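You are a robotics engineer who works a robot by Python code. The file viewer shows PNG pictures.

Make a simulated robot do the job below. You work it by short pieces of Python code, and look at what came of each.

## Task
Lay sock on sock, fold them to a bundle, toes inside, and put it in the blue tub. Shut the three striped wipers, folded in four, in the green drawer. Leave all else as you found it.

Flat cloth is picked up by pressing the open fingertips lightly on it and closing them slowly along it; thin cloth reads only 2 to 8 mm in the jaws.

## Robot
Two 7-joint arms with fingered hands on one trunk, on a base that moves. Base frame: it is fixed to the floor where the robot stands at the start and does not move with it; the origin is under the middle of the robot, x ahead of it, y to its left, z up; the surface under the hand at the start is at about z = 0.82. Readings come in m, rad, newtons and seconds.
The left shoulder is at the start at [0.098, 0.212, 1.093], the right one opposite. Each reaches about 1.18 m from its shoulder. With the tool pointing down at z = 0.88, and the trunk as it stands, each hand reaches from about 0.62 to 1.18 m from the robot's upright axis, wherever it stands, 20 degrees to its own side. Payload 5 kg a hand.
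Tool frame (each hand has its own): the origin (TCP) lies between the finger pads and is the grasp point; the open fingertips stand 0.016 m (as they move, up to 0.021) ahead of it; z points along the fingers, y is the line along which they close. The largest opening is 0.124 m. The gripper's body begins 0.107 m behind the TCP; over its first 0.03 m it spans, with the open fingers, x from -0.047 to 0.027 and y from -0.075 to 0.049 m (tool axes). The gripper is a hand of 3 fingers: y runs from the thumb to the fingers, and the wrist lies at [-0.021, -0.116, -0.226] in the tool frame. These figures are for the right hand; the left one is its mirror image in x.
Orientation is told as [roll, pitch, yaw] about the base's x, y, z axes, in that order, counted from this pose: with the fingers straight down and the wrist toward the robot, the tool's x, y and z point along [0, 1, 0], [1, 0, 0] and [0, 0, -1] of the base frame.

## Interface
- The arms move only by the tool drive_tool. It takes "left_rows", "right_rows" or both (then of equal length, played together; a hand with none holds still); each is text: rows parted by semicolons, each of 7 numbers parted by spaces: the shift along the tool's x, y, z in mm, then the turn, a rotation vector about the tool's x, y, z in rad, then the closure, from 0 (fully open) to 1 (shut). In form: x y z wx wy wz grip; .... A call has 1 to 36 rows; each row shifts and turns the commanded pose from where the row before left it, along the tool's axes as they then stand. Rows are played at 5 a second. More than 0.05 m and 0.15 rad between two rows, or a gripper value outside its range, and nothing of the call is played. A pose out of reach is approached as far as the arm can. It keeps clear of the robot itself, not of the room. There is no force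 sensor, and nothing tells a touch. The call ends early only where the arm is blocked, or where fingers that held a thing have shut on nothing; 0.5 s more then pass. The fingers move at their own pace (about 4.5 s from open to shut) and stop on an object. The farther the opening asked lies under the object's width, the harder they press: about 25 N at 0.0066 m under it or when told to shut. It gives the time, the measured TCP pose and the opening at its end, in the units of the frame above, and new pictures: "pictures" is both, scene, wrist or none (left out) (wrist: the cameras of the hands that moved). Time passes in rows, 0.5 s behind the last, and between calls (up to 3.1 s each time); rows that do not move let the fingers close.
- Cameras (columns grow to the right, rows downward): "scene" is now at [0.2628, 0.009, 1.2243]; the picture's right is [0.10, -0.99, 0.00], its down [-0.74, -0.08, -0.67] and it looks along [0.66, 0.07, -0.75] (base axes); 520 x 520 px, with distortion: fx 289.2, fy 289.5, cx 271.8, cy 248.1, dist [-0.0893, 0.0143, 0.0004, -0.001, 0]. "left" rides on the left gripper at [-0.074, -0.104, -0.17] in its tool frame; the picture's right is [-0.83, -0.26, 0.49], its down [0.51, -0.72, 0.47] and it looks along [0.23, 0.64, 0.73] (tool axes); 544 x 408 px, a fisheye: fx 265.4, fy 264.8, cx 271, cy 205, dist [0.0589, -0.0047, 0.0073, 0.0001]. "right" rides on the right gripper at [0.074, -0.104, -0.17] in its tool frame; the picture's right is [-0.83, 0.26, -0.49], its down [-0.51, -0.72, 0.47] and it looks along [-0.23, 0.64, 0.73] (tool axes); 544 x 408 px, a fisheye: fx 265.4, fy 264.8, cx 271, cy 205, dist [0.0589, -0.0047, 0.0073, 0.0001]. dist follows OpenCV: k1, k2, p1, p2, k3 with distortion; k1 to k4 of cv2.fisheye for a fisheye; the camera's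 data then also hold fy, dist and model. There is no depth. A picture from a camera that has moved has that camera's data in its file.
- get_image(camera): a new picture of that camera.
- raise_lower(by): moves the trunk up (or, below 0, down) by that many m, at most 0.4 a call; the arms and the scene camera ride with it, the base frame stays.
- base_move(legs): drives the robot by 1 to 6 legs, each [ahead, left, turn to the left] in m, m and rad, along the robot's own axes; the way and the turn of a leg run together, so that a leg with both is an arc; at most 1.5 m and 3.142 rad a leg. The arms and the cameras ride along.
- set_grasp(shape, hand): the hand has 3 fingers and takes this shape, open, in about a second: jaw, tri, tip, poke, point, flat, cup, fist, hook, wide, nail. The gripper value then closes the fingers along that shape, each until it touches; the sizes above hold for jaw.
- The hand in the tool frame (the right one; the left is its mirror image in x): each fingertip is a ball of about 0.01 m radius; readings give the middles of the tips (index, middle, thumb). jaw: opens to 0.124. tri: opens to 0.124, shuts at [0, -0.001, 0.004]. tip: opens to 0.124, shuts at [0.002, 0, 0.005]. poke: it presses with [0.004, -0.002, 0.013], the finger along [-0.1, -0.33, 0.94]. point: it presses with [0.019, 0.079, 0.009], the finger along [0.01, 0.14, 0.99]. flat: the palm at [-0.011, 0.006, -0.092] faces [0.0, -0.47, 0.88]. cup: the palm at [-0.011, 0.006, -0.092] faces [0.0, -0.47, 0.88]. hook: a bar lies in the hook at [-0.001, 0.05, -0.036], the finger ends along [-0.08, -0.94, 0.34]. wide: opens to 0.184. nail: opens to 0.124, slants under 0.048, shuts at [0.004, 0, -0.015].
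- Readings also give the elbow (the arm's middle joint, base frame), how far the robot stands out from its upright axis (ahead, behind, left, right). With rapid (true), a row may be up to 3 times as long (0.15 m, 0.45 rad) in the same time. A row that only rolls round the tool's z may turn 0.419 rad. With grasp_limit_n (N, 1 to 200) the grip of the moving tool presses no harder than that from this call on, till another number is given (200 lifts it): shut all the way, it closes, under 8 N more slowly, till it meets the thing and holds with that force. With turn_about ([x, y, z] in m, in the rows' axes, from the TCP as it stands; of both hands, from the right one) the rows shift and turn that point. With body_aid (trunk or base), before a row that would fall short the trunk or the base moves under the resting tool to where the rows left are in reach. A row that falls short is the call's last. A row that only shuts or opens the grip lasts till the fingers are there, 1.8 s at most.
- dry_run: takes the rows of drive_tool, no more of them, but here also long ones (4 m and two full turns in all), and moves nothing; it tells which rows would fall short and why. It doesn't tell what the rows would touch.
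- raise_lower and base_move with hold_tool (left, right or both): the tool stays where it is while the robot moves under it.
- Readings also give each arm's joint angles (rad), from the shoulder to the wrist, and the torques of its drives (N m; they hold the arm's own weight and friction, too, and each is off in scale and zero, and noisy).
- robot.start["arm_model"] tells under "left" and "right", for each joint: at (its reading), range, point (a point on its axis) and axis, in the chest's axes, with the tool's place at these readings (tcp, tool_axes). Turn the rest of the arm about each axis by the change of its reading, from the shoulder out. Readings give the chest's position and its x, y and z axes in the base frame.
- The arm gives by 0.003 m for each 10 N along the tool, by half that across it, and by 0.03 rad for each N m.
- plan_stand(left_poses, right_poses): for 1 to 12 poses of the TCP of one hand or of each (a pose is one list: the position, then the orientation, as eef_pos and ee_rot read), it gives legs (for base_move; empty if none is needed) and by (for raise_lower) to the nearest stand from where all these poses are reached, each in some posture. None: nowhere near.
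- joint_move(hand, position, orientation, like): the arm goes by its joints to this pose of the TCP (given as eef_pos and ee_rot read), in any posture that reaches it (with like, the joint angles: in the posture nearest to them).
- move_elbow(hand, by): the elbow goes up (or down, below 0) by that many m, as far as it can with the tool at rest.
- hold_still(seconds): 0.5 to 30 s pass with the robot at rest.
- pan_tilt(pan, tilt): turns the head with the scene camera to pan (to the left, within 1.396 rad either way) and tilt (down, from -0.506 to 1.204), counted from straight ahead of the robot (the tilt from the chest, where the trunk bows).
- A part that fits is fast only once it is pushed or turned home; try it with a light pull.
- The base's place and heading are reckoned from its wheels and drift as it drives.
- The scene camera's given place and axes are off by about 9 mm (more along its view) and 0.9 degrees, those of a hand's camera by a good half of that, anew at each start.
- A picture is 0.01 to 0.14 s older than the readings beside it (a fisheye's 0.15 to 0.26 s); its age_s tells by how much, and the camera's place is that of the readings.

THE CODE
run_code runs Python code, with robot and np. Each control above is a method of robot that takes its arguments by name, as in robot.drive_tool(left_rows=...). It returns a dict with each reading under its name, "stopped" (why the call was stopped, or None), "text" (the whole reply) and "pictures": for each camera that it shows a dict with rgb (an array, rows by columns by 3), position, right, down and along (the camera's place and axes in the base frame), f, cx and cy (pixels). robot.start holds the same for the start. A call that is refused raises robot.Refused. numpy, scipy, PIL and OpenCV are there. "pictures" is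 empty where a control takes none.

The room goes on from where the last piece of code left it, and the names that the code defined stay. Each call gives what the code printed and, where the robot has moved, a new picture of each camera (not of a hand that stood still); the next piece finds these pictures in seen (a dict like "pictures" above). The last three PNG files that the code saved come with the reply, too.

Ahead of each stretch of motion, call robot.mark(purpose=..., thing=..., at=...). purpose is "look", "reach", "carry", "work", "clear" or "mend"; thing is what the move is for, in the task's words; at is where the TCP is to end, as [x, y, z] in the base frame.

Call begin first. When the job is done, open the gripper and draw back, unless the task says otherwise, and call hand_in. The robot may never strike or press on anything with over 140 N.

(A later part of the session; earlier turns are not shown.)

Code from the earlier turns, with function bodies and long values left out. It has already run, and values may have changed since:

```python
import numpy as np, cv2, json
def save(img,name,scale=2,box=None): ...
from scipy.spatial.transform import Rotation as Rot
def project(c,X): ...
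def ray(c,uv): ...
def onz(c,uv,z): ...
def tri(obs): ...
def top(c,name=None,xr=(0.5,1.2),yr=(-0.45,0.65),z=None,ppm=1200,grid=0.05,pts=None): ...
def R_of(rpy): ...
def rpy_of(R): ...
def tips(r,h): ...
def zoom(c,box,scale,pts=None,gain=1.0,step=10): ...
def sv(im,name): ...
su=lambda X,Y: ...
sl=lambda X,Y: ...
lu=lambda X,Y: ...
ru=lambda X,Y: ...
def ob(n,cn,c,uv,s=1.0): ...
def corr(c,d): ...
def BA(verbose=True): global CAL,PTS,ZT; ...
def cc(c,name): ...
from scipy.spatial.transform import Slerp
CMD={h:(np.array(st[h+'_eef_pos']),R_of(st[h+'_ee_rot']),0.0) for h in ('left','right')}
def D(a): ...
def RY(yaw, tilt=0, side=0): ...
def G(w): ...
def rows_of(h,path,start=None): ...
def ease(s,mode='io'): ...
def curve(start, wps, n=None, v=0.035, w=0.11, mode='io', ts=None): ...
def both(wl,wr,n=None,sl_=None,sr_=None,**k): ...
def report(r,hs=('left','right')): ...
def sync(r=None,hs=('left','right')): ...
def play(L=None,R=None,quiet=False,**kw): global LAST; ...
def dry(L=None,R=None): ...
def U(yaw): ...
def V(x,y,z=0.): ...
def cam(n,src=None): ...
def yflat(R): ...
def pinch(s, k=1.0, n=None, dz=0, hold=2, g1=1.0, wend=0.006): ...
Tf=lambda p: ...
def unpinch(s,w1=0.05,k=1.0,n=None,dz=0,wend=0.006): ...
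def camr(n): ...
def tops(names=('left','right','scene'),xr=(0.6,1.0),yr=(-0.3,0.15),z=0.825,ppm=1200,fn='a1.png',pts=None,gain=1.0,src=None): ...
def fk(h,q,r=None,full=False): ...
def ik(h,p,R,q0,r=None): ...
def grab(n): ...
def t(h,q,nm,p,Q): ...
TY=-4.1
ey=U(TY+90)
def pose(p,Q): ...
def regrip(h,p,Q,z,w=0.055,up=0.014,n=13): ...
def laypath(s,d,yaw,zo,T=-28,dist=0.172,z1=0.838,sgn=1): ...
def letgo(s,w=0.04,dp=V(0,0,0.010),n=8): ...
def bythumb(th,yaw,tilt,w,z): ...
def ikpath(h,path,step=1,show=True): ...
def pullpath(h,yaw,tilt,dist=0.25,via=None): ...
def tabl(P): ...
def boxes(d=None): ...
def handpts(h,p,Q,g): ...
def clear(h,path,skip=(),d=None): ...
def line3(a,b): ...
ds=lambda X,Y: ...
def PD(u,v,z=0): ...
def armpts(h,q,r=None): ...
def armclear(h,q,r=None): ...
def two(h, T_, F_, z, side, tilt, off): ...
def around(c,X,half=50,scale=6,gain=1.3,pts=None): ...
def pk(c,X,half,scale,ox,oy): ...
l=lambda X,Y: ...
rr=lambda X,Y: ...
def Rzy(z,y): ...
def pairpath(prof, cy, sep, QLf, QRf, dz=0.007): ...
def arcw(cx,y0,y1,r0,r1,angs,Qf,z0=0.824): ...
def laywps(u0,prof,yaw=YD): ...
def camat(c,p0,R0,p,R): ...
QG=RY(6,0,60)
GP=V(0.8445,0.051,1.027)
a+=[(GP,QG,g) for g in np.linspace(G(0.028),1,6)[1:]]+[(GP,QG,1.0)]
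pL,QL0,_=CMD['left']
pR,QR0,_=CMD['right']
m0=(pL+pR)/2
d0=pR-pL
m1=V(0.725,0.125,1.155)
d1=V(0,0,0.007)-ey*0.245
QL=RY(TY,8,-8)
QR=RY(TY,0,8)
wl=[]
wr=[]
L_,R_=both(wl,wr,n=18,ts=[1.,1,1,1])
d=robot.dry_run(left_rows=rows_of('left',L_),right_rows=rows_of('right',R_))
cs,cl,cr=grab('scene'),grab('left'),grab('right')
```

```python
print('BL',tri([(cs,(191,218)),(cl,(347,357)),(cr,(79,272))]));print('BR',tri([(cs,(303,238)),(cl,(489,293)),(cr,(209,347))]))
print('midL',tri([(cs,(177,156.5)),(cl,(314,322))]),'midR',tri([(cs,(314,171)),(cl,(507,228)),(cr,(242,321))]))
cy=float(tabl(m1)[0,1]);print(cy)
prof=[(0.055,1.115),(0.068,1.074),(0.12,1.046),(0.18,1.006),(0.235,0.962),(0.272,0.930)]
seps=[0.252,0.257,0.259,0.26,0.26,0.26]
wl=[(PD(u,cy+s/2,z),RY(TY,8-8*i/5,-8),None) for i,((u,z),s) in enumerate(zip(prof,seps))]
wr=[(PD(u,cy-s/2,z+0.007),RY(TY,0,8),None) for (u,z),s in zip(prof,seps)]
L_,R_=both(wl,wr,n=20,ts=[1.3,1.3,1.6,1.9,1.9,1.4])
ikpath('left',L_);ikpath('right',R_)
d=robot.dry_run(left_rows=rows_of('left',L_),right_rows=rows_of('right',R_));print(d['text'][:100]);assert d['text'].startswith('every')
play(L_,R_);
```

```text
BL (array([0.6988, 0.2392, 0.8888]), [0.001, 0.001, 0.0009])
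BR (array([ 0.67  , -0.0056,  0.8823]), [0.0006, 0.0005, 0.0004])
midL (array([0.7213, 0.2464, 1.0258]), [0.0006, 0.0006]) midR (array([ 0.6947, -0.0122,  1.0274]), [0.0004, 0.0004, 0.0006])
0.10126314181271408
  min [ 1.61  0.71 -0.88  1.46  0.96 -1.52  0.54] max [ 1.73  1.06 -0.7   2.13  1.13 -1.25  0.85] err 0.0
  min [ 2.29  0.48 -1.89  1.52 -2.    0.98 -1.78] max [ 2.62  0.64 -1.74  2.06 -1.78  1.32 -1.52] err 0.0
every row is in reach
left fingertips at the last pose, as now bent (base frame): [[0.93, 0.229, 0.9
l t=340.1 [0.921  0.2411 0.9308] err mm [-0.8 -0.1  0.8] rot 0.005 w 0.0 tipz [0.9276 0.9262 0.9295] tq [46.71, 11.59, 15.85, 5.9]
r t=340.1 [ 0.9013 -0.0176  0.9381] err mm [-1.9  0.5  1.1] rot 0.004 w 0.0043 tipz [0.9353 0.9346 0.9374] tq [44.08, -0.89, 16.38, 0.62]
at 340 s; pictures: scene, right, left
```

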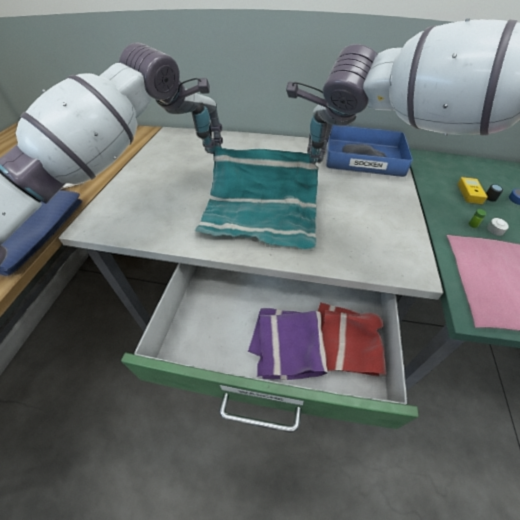

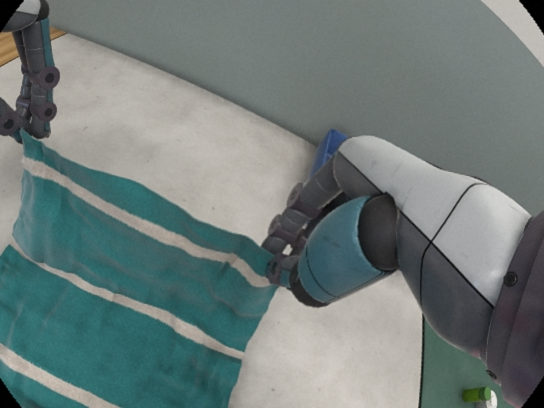

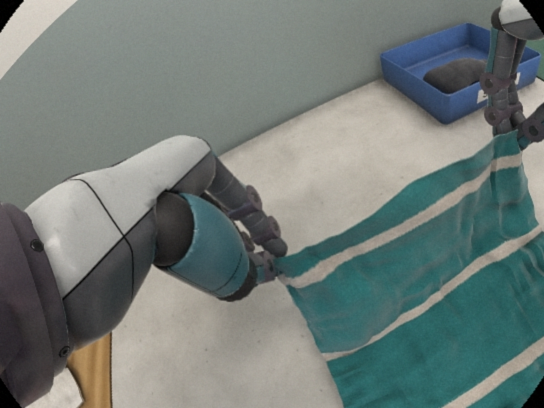

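```python
cs,cl,cr=cam('scene'),cam('left'),cam('right')
tops(('scene','left','right'),xr=(0.64,0.98),yr=(-0.08,0.32),z=0.822,ppm=1600,fn='a1.png',gain=1.25)
sv(zoom(cs,(185,135,335,260),8,gain=1.3),'a2.png')
```

```text
at 340 s; pictures: a1.png, a2.png
```

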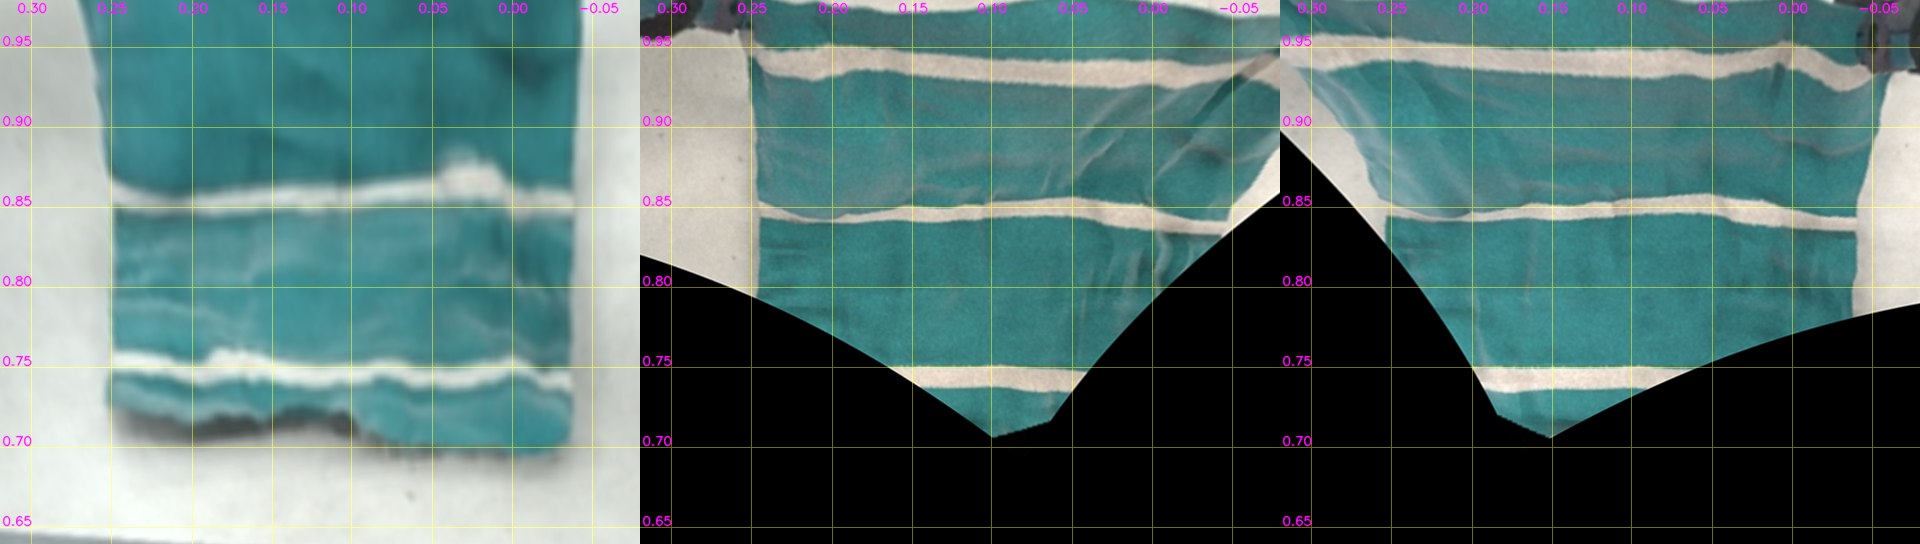

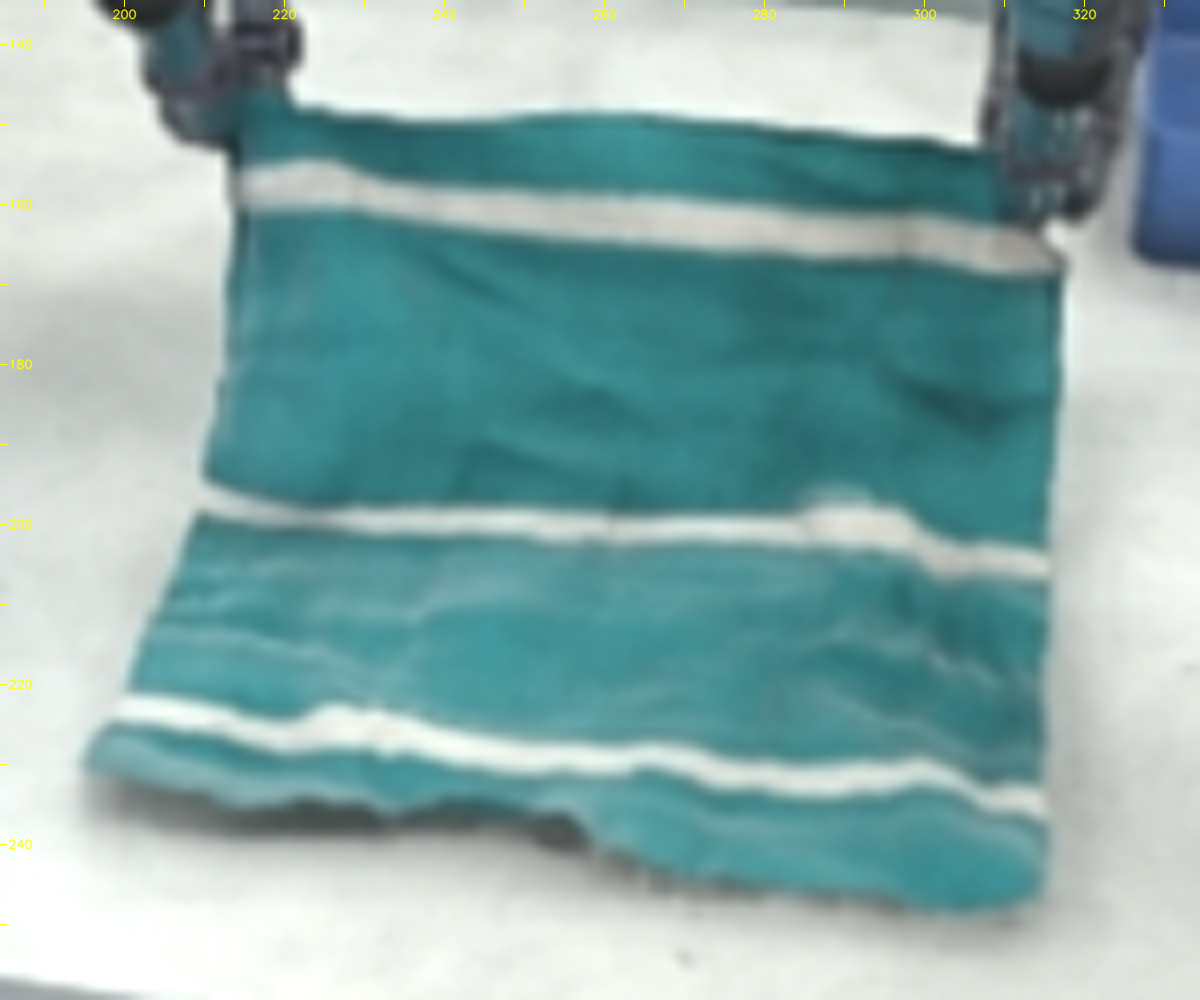

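```python
prof=[(0.862,0.940,4),(0.808,0.922,12),(0.770,0.883,20),(0.739,0.847,26)]
wl=[(V(x,0.2405,z),RY(-2,t,-8),None) for x,z,t in prof]
wr=[(V(x-0.013,-0.019,z+0.007),RY(-2,t*0.8,8),None) for x,z,t in prof]
L_,R_=both(wl,wr,n=13)
Ql_=ikpath('left',L_);Qr_=ikpath('right',R_);print(clear('left',L_),clear('right',R_),armclear('left',Ql_[-1]),armclear('right',Qr_[-1]))
d=robot.dry_run(left_rows=rows_of('left',L_),right_rows=rows_of('right',R_));print(d['text'][:200]);assert d['text'].startswith('every')
robot.mark(purpose='work',thing='teal striped wiper: first fold',at=[0.739,0.2405,0.847])
play(L_,R_)
cs,cl,cr=grab('scene'),grab('left'),grab('right')
sv(zoom(cs,(170,170,340,260),7,gain=1.3),'a1.png')
sv(zoom(cl,(230,110,530,350),4,gain=1.4),'a2.png')
sv(zoom(cr,(0,90,310,330),4,gain=1.5),'a3.png')
```

```text
min [ 1.05  0.73 -0.87  1.5   0.24 -1.25  0.57] max [ 1.63  1.05 -0.76  2.15  0.95 -0.88  1.14] err 0.0
  min [ 2.14  0.5  -2.    1.56 -2.86  0.99 -1.77] max [ 2.31  0.65 -1.88  2.14 -2.02  1.27 -1.18] err 0.0
{'front': (0.177, 12, 10), 'handle': (0.282, 12, 11), 'table': (0.01, 12, 2), 'sideL': (0.086, 12, 6), 'sideR': (0.419, 12, 11)} {'front': (0.21, 12, 10), 'handle': (0.277, 12, 10), 'table': (0.018, 12, 2), 'sideL': (0.291, 12, 0), 'sideR': (0.202, 12, 7)} {'front': (0.217, 6), 'handle': (0.356, 8), 'table': (0.204, 8), 'sideL': (0.22, 8), 'sideR': (0.547, 8)} {'front': (0.27, 8), 'handle': (0.336, 8), 'table': (0.216, 8), 'sideL': (0.418, 8), 'sideR': (0.277, 7)}
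every row is in reach
left fingertips at the last pose, as now bent (base frame): [[0.748, 0.228, 0.849], [0.745, 0.256, 0.846], [0.737, 0.241, 0.845]]
right fingertips at the last pose, as now bent (
l t=343.9 [0.7383 0.2404 0.8477] err mm [-0.7 -0.1  0.7] rot 0.006 w 0.0 tipz [0.8485 0.8452 0.8454] tq [28.24, 27.71, 14.44, 6.23]
r t=343.9 [ 0.7249 -0.0186  0.855 ] err mm [-1.1  0.4  1. ] rot 0.002 w 0.0043 tipz [0.8565 0.8535 0.8529] tq [34.66, -1.36, 15.39, 5.58]
at 344 s; pictures: scene, right, left, a1.png, a2.png, a3.png
```

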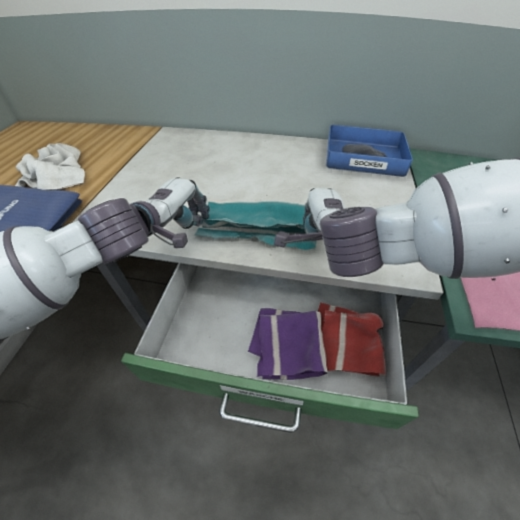

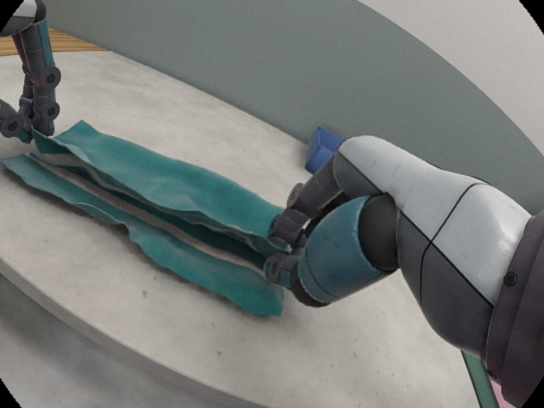

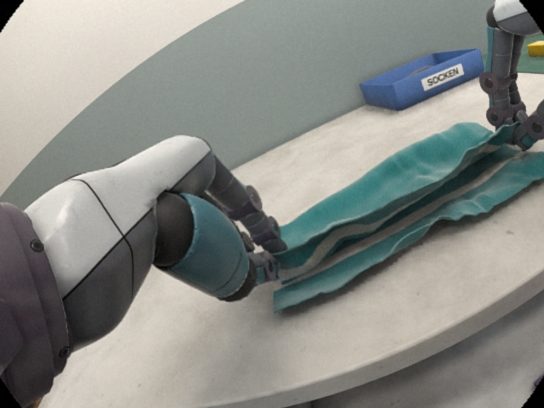

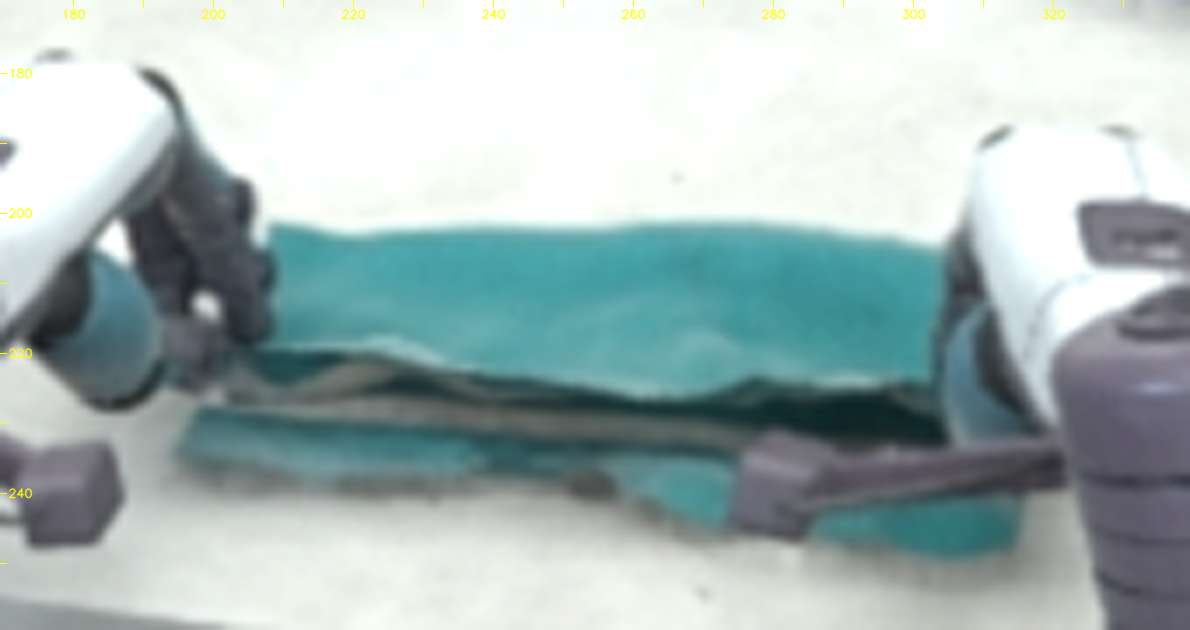

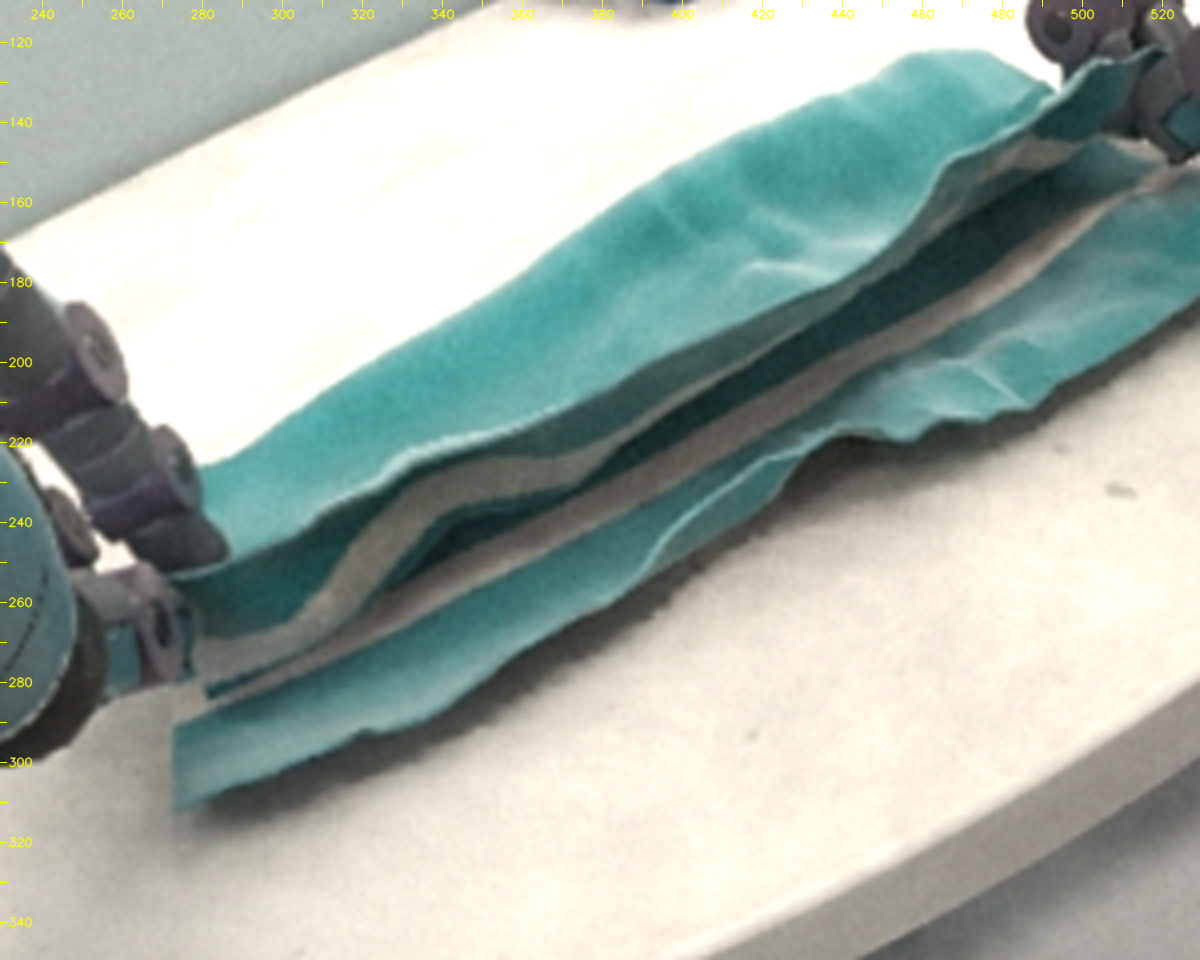

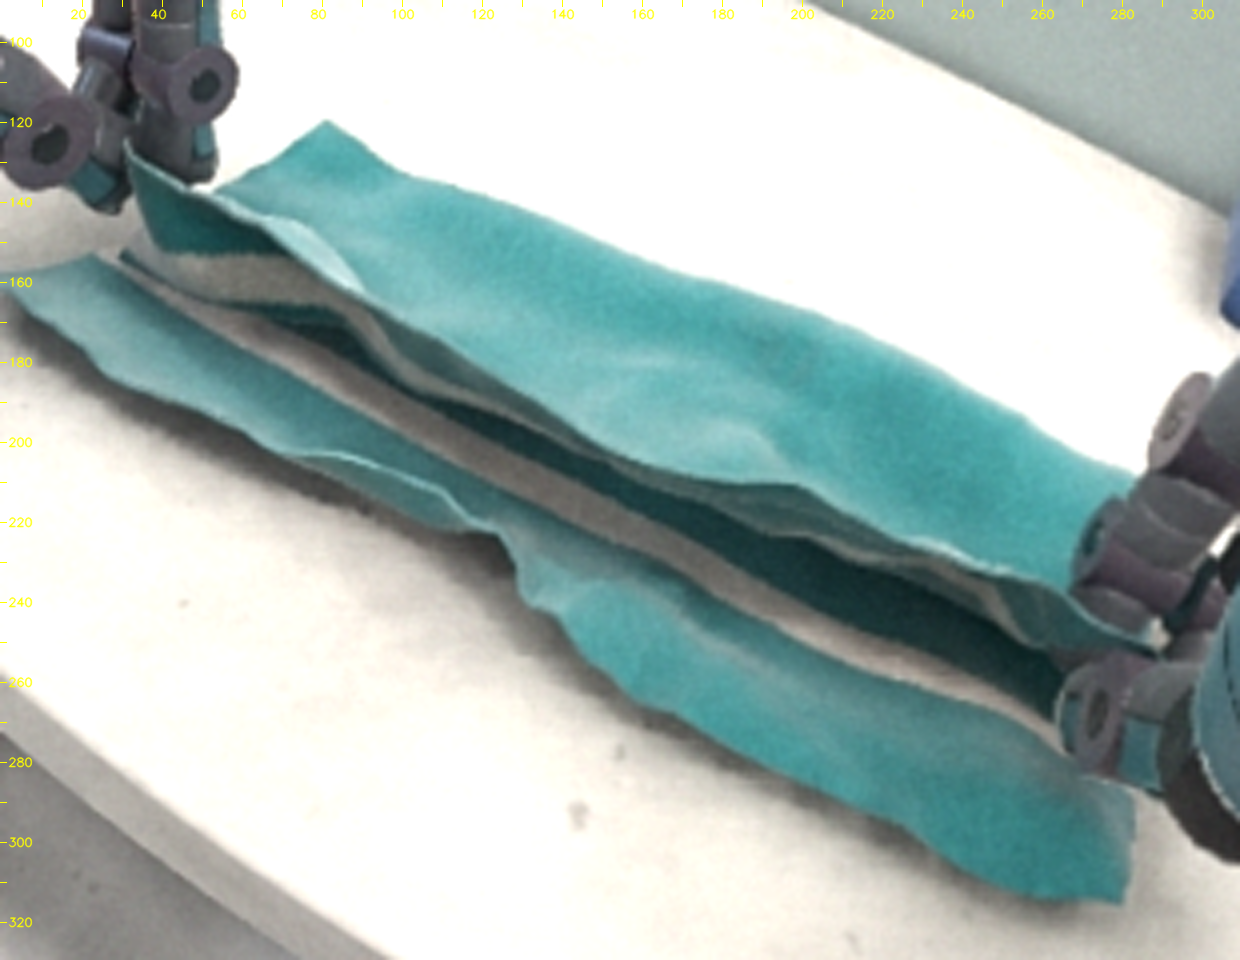

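```python
print('crease left',tri([(cr,(81,120)),(cs,(208,202))]))
print('top stripe left',tri([(cr,(42,156)),(cl,(280,274))]),'bottom stripe left',tri([(cr,(27,153)),(cl,(276,287))]))
print('top edge a',tri([(cr,(73,145)),(cl,(333,225))]),'top edge b',tri([(cr,(197,211)),(cl,(466,150))]))
print('near right corner',tri([(cr,(280,315)),(cs,(314,247))]),'near left',tri([(cl,(274,312)),(cs,(195,235))]))
print(onz(cs,[(220,203),(260,201.5),(300,204.5)],0.832),onz(cr,[(130,140),(200,168),(260,198)],0.832))
```

```text
crease left (array([0.8205, 0.2409, 0.8373]), [0.0018, 0.0018])
top stripe left (array([0.7588, 0.2392, 0.8155]), [0.0004, 0.0004]) bottom stripe left (array([0.7407, 0.2442, 0.8218]), [0.0031, 0.0031])
top edge a (array([0.7355, 0.1788, 0.859 ]), [0.0046, 0.0046]) top edge b (array([0.725 , 0.0555, 0.866 ]), [0.0025, 0.0025])
near right corner (array([ 0.6951, -0.0339,  0.8313]), [0.0008, 0.0008]) near left (array([0.736 , 0.2592, 0.7956]), [0.0011, 0.0011])
[[0.8232 0.2109 0.832 ]
 [0.8399 0.1078 0.832 ]
 [0.8389 0.0031 0.832 ]] [[0.8407 0.1777 0.832 ]
 [0.8528 0.0856 0.832 ]
 [0.85   0.0041 0.832 ]]
at 344 s; pictures: none, as the robot has not moved
```

```python
wl=[(V(0.730,0.2405,0.847),RY(-2,17,-6),G(0.018)),(V(0.708,0.241,0.846),RY(-2,6,-4),G(0.042)),(V(0.692,0.241,0.848),RY(-2,3,-3),G(0.046))]
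wr=[(V(0.717,-0.019,0.854),RY(-2,14,6),G(0.018)),(V(0.695,-0.020,0.853),RY(-2,4,4),G(0.042)),(V(0.679,-0.021,0.856),RY(-2,1,3),G(0.046))]
L1,R1=both(wl,wr,n=11,ts=[1.2,1.4,0.8],mode='lin')
wl=[(V(0.695,0.23,0.885),RY(-12,2,-2),G(0.044)),(V(0.74,0.13,0.91),RY(-50,1,0),G(0.04)),(V(0.772,-0.005,0.875),RY(-91,0.6,0),G(0.036))]
wr=[(V(0.675,-0.04,0.895),RY(2,0,3),None),(V(0.68,-0.15,0.93),RY(18,0,2),None),(V(0.69,-0.24,0.93),RY(32,0,0),None)]
L2,R2=both(wl,wr,n=17,sl_=L1[-1],sr_=R1[-1],ts=[1.6,5.,5.5])
Ql_=ikpath('left',L1+L2);Qr_=ikpath('right',R1+R2);print(clear('left',L1+L2),clear('right',R1+R2),[armclear('left',q)['front'][0] for q in Ql_[::4]])
print(min(np.min(np.linalg.norm(handpts('left',*a)[0][:,None]-handpts('right',*b)[0][None],axis=2)-handpts('left',*a)[1][:,None]-handpts('right',*b)[1][None]) for a,b in zip(L2,R2)))
d=robot.dry_run(left_rows=rows_of('left',L1+L2),right_rows=rows_of('right',R1+R2));print(d['text'][:200]);assert d['text'].startswith('every')
robot.mark(purpose='clear',thing='teal striped wiper: let go of the folded edge',at=[0.692,0.241,0.848])
play(L1,R1,quiet=True)
robot.mark(purpose='reach',thing='teal striped wiper: right end',at=[0.772,-0.005,0.826])
play(L2,R2);
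```

```text
min [ 1.09  0.48 -0.99  1.49  0.29 -1.36 -0.75] max [ 1.62  1.06 -0.79  2.15  1.54 -0.92  1.12] err 0.0
  min [ 2.17  0.62 -2.08  2.07 -2.81  0.75 -2.66] max [ 2.48  1.14 -1.97  2.18 -1.81  1.26 -1.18] err 0.0
{'front': (0.186, 0, 10), 'handle': (0.289, 0, 11), 'table': (0.009, 6, 2), 'sideL': (0.062, 9, 2), 'sideR': (0.236, 27, 0)} {'front': (0.217, 0, 10), 'handle': (0.282, 10, 2), 'table': (0.017, 6, 2), 'sideL': (0.285, 8, 2), 'sideR': (0.145, 22, 2)} [0.225, 0.251, 0.269, 0.295, 0.313, 0.294, 0.257]
0.09721796831289414
every row is in reach
left fingertips at the last pose, as now bent (base frame): [[0.761, -0.014, 0.871], [0.788, -0.009, 0.874], [0.773, -0.002, 0.875]]
right fingertips at the last pose, as now ben
l t=354.2 [ 0.7717 -0.0062  0.8762] err mm [-0.3 -1.2  1.2] rot 0.003 w 0.0362 tipz [0.8714 0.8708 0.8724] tq [47.96, 4.06, 15.28, 5.47]
r t=354.2 [ 0.6895 -0.2407  0.9304] err mm [-0.5 -0.7  0.4] rot 0.005 w 0.0447 tipz [0.9256 0.9248 0.9274] tq [26.77, -9.56, 17.35, 2.17]
at 354 s; pictures: scene, right, left
```

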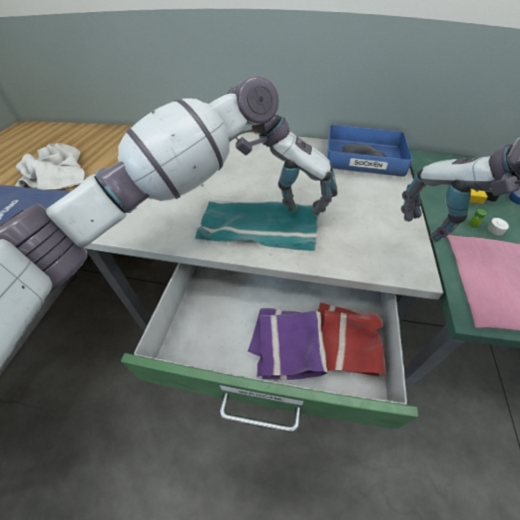

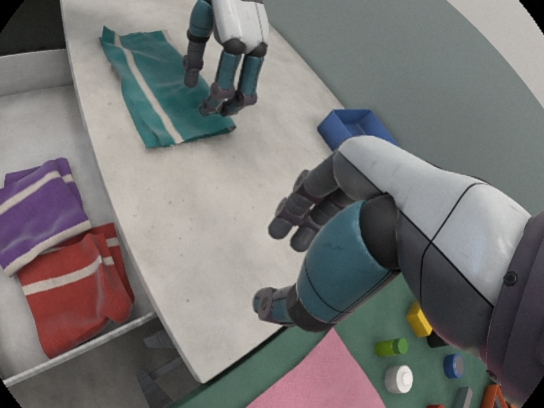

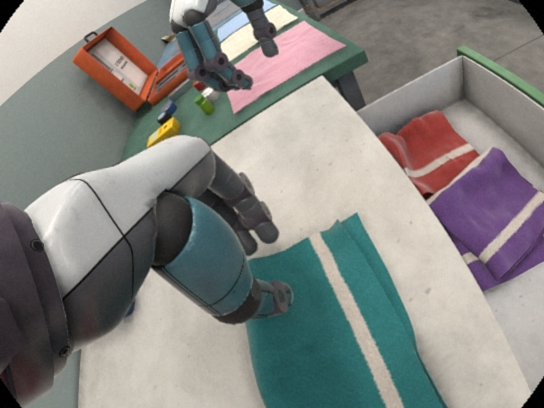

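```python
cs,cl,cr=cam('scene'),cam('left'),cam('right')
tops(('scene','left','right'),xr=(0.66,0.90),yr=(-0.08,0.30),z=0.823,ppm=1650,fn='a1.png',gain=1.3)
sv(np.hstack([zoom(cr,(85,15,250,160),6,gain=1.4),cv2.resize(zoom(cl,(235,200,445,408),4,gain=1.4),(878,870))]),'a2.png')
```

```text
at 354 s; pictures: a1.png, a2.png
```

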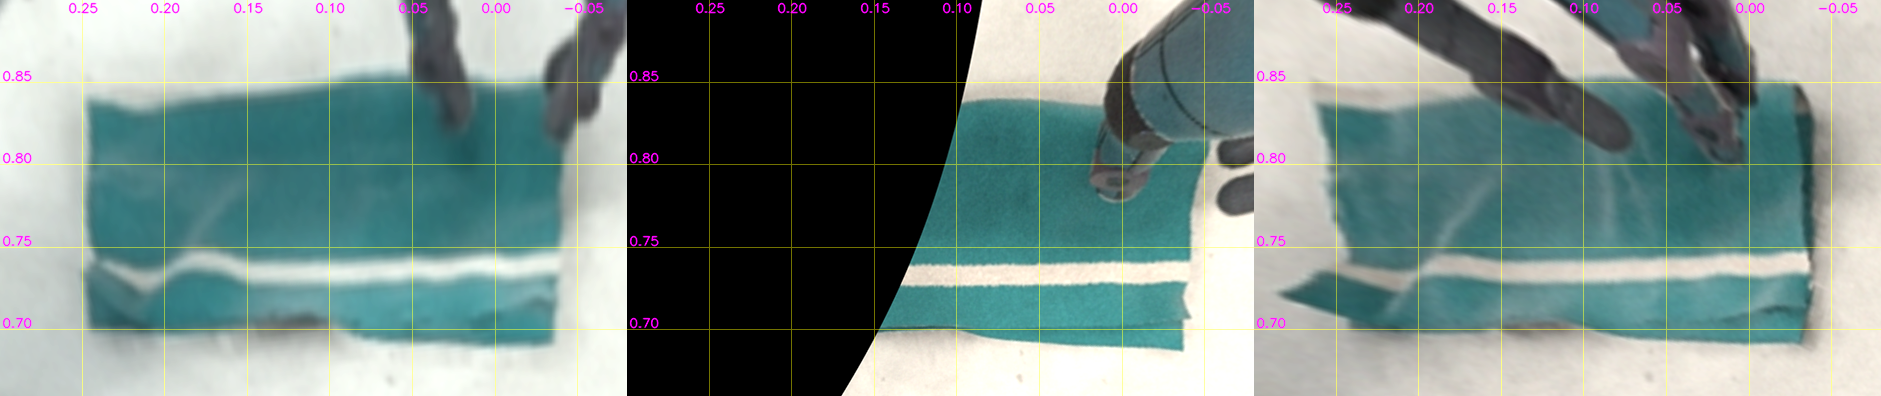

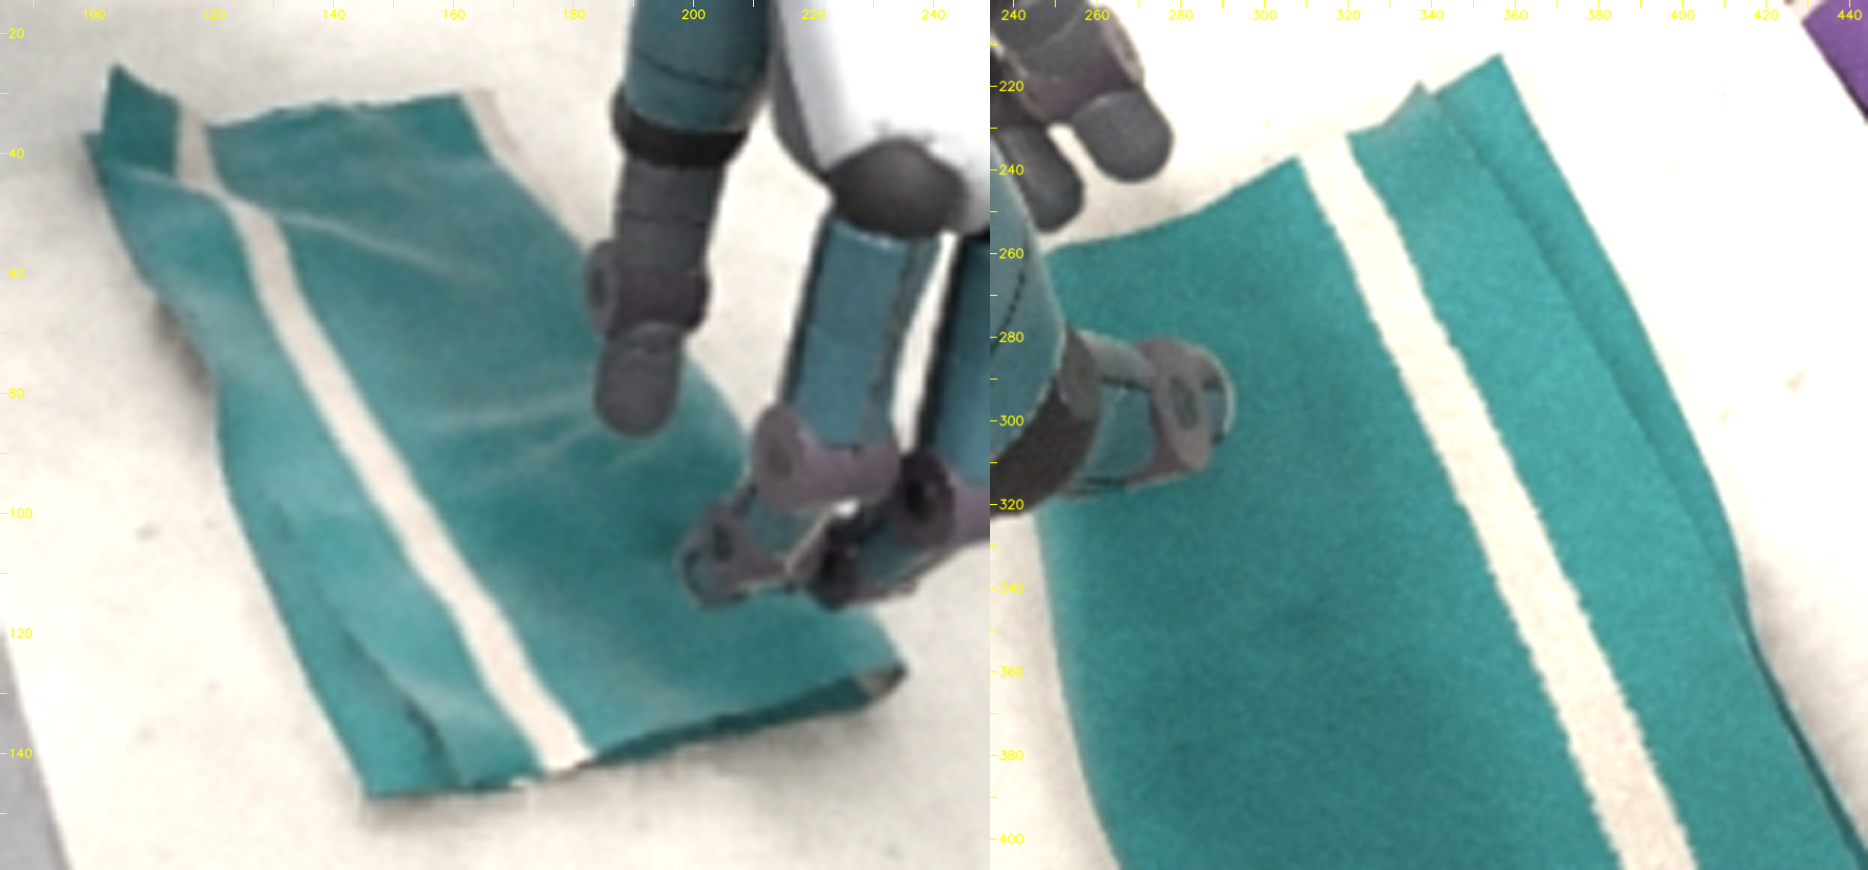

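```python
w0=0.040
s1=bythumb(V(0.763,0.019),-90,0.8,w0,0.8255)
a=curve(CMD['left'],[(s1[0]+V(0,0,0.02),s1[1],s1[2]),s1],n=5)
print(handpts('left',*s1)[0][:3].round(3))
r=play(a);e=r['left_eef_pos'][2]-0.8255
assert 0.003<e<0.009
robot.mark(purpose='work',thing='teal striped wiper: second fold',at=[0.763,0.193,0.842])
a=pinch(CMD['left'],k=-0.7,n=10,hold=3)
r=play(a);print(tips(r,'left'))
cl,cr=grab('left'),grab('right')
sv(np.hstack([zoom(cr,(105,50,250,160),6,gain=1.5),cv2.resize(zoom(cl,(235,180,415,330),5,gain=1.5),(792,660))]),'a2.png')
```

```text
[[ 0.754 -0.042  0.821]
 [ 0.779 -0.042  0.821]
 [ 0.763  0.018  0.822]]
l t=355.7 [ 0.7629 -0.0121  0.8315] err mm [-0.1 -0.1  6. ] rot 0.003 w 0.0397 tipz [0.8273 0.8267 0.8276] tq [38.84, 3.66, 9.87, 4.78]
l t=358.4 [ 0.7626 -0.0008  0.8302] err mm [-0.4 -0.7  4.7] rot 0.007 w 0.0104 tipz [0.8271 0.8279 0.8281] tq [41.51, 6.73, 12.64, 5.26]
[[ 0.7543 -0.0163  0.8271]
 [ 0.7788 -0.0125  0.8279]
 [ 0.7607  0.0068  0.8281]]
at 358 s; pictures: scene, left, a2.png
```

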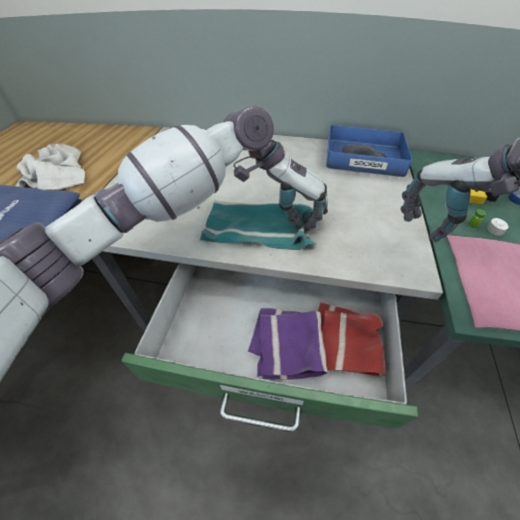

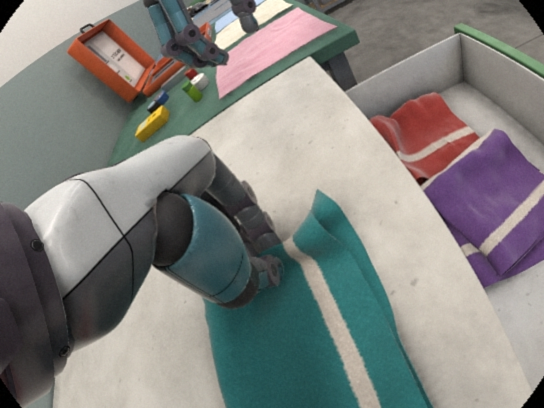

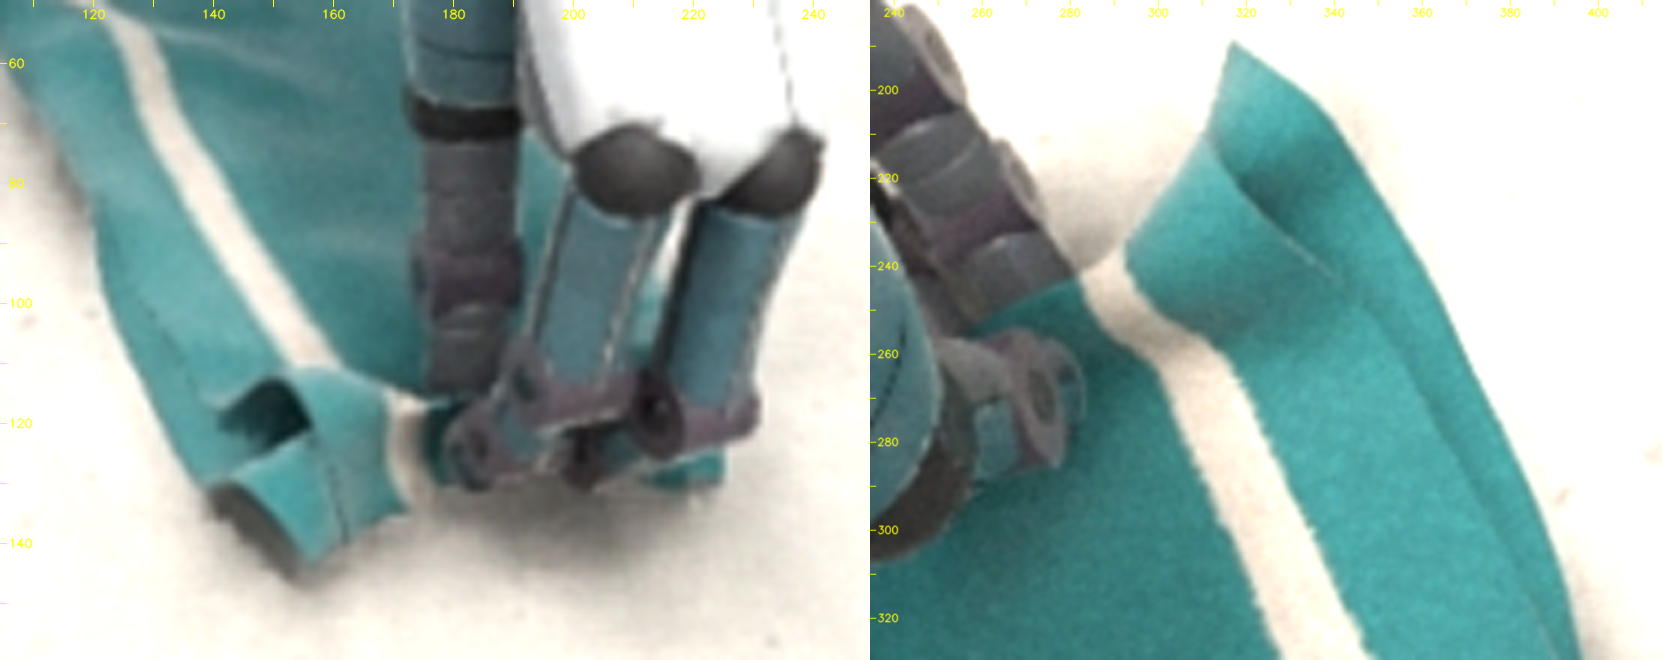

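```python
cs=cam('scene');top(cs,'a1.png',xr=(0.66,0.90),yr=(-0.08,0.30),z=0.823,ppm=2500,grid=0.02)
print(onz(cs,[(200.5,239.5),(214,203)],0.823))
```

```text
[[0.6979 0.2309 0.823 ]
 [0.8328 0.2309 0.823 ]]
at 358 s; pictures: a1.png
```

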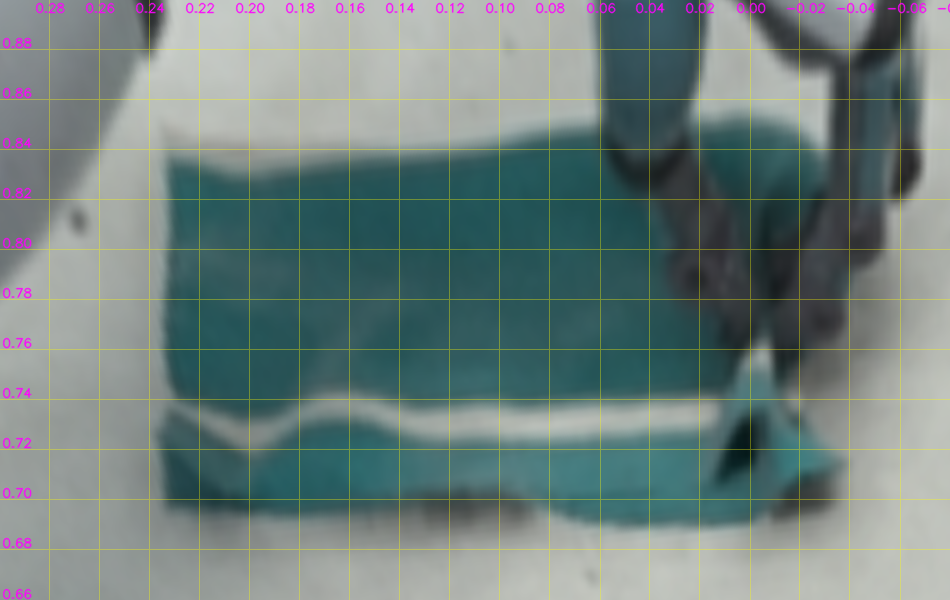

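```python
prof=[(0.012,0.860,0),(0.05,0.893,3),(0.097,0.910,10),(0.138,0.892,18),(0.166,0.864,24),(0.182,0.844,27)]
L_=curve(CMD['left'],[(V(0.763,y,z),RY(-90,t),None) for y,z,t in prof],n=15)
Ql_=ikpath('left',L_);print(clear('left',L_),armclear('left',Ql_[-1]))
d=robot.dry_run(left_rows=rows_of('left',L_));print(d['text'][:200]);assert d['text'].startswith('every')
play(L_)
cs,cl,cr=grab('scene'),grab('left'),grab('right')
sv(np.hstack([zoom(cs,(185,180,285,255),9,gain=1.3),cv2.resize(zoom(cr,(80,5,200,95),8,gain=1.5),(900,675))]),'a1.png')
sv(zoom(cl,(220,140,440,360),5,gain=1.5),'a2.png')
```

```text
min [ 1.33  0.51 -1.03  1.4   1.53 -1.35 -1.26] max [ 1.61  0.74 -0.68  1.56  2.02 -1.3  -0.74] err 0.0
{'front': (0.289, 14, 11), 'handle': (0.374, 14, 0), 'table': (0.002, 0, 0), 'sideL': (0.131, 14, 6), 'sideR': (0.231, 0, 3)} {'front': (0.247, 2), 'handle': (0.425, 10), 'table': (0.157, 5), 'sideL': (0.251, 6), 'sideR': (0.641, 9)}
every row is in reach
left fingertips at the last pose, as now bent (base frame): [[0.755, 0.167, 0.848], [0.779, 0.17, 0.847], [0.761, 0.188, 0.84]]
l t=361.9 [0.7628 0.1819 0.844 ] err mm [-0.2 -0.1  0. ] rot 0.006 w 0.007 tipz [0.8455 0.8456 0.8399] tq [41.45, 20.62, 14.21, 6.7]
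at 362 s; pictures: scene, left, a1.png, a2.png
```

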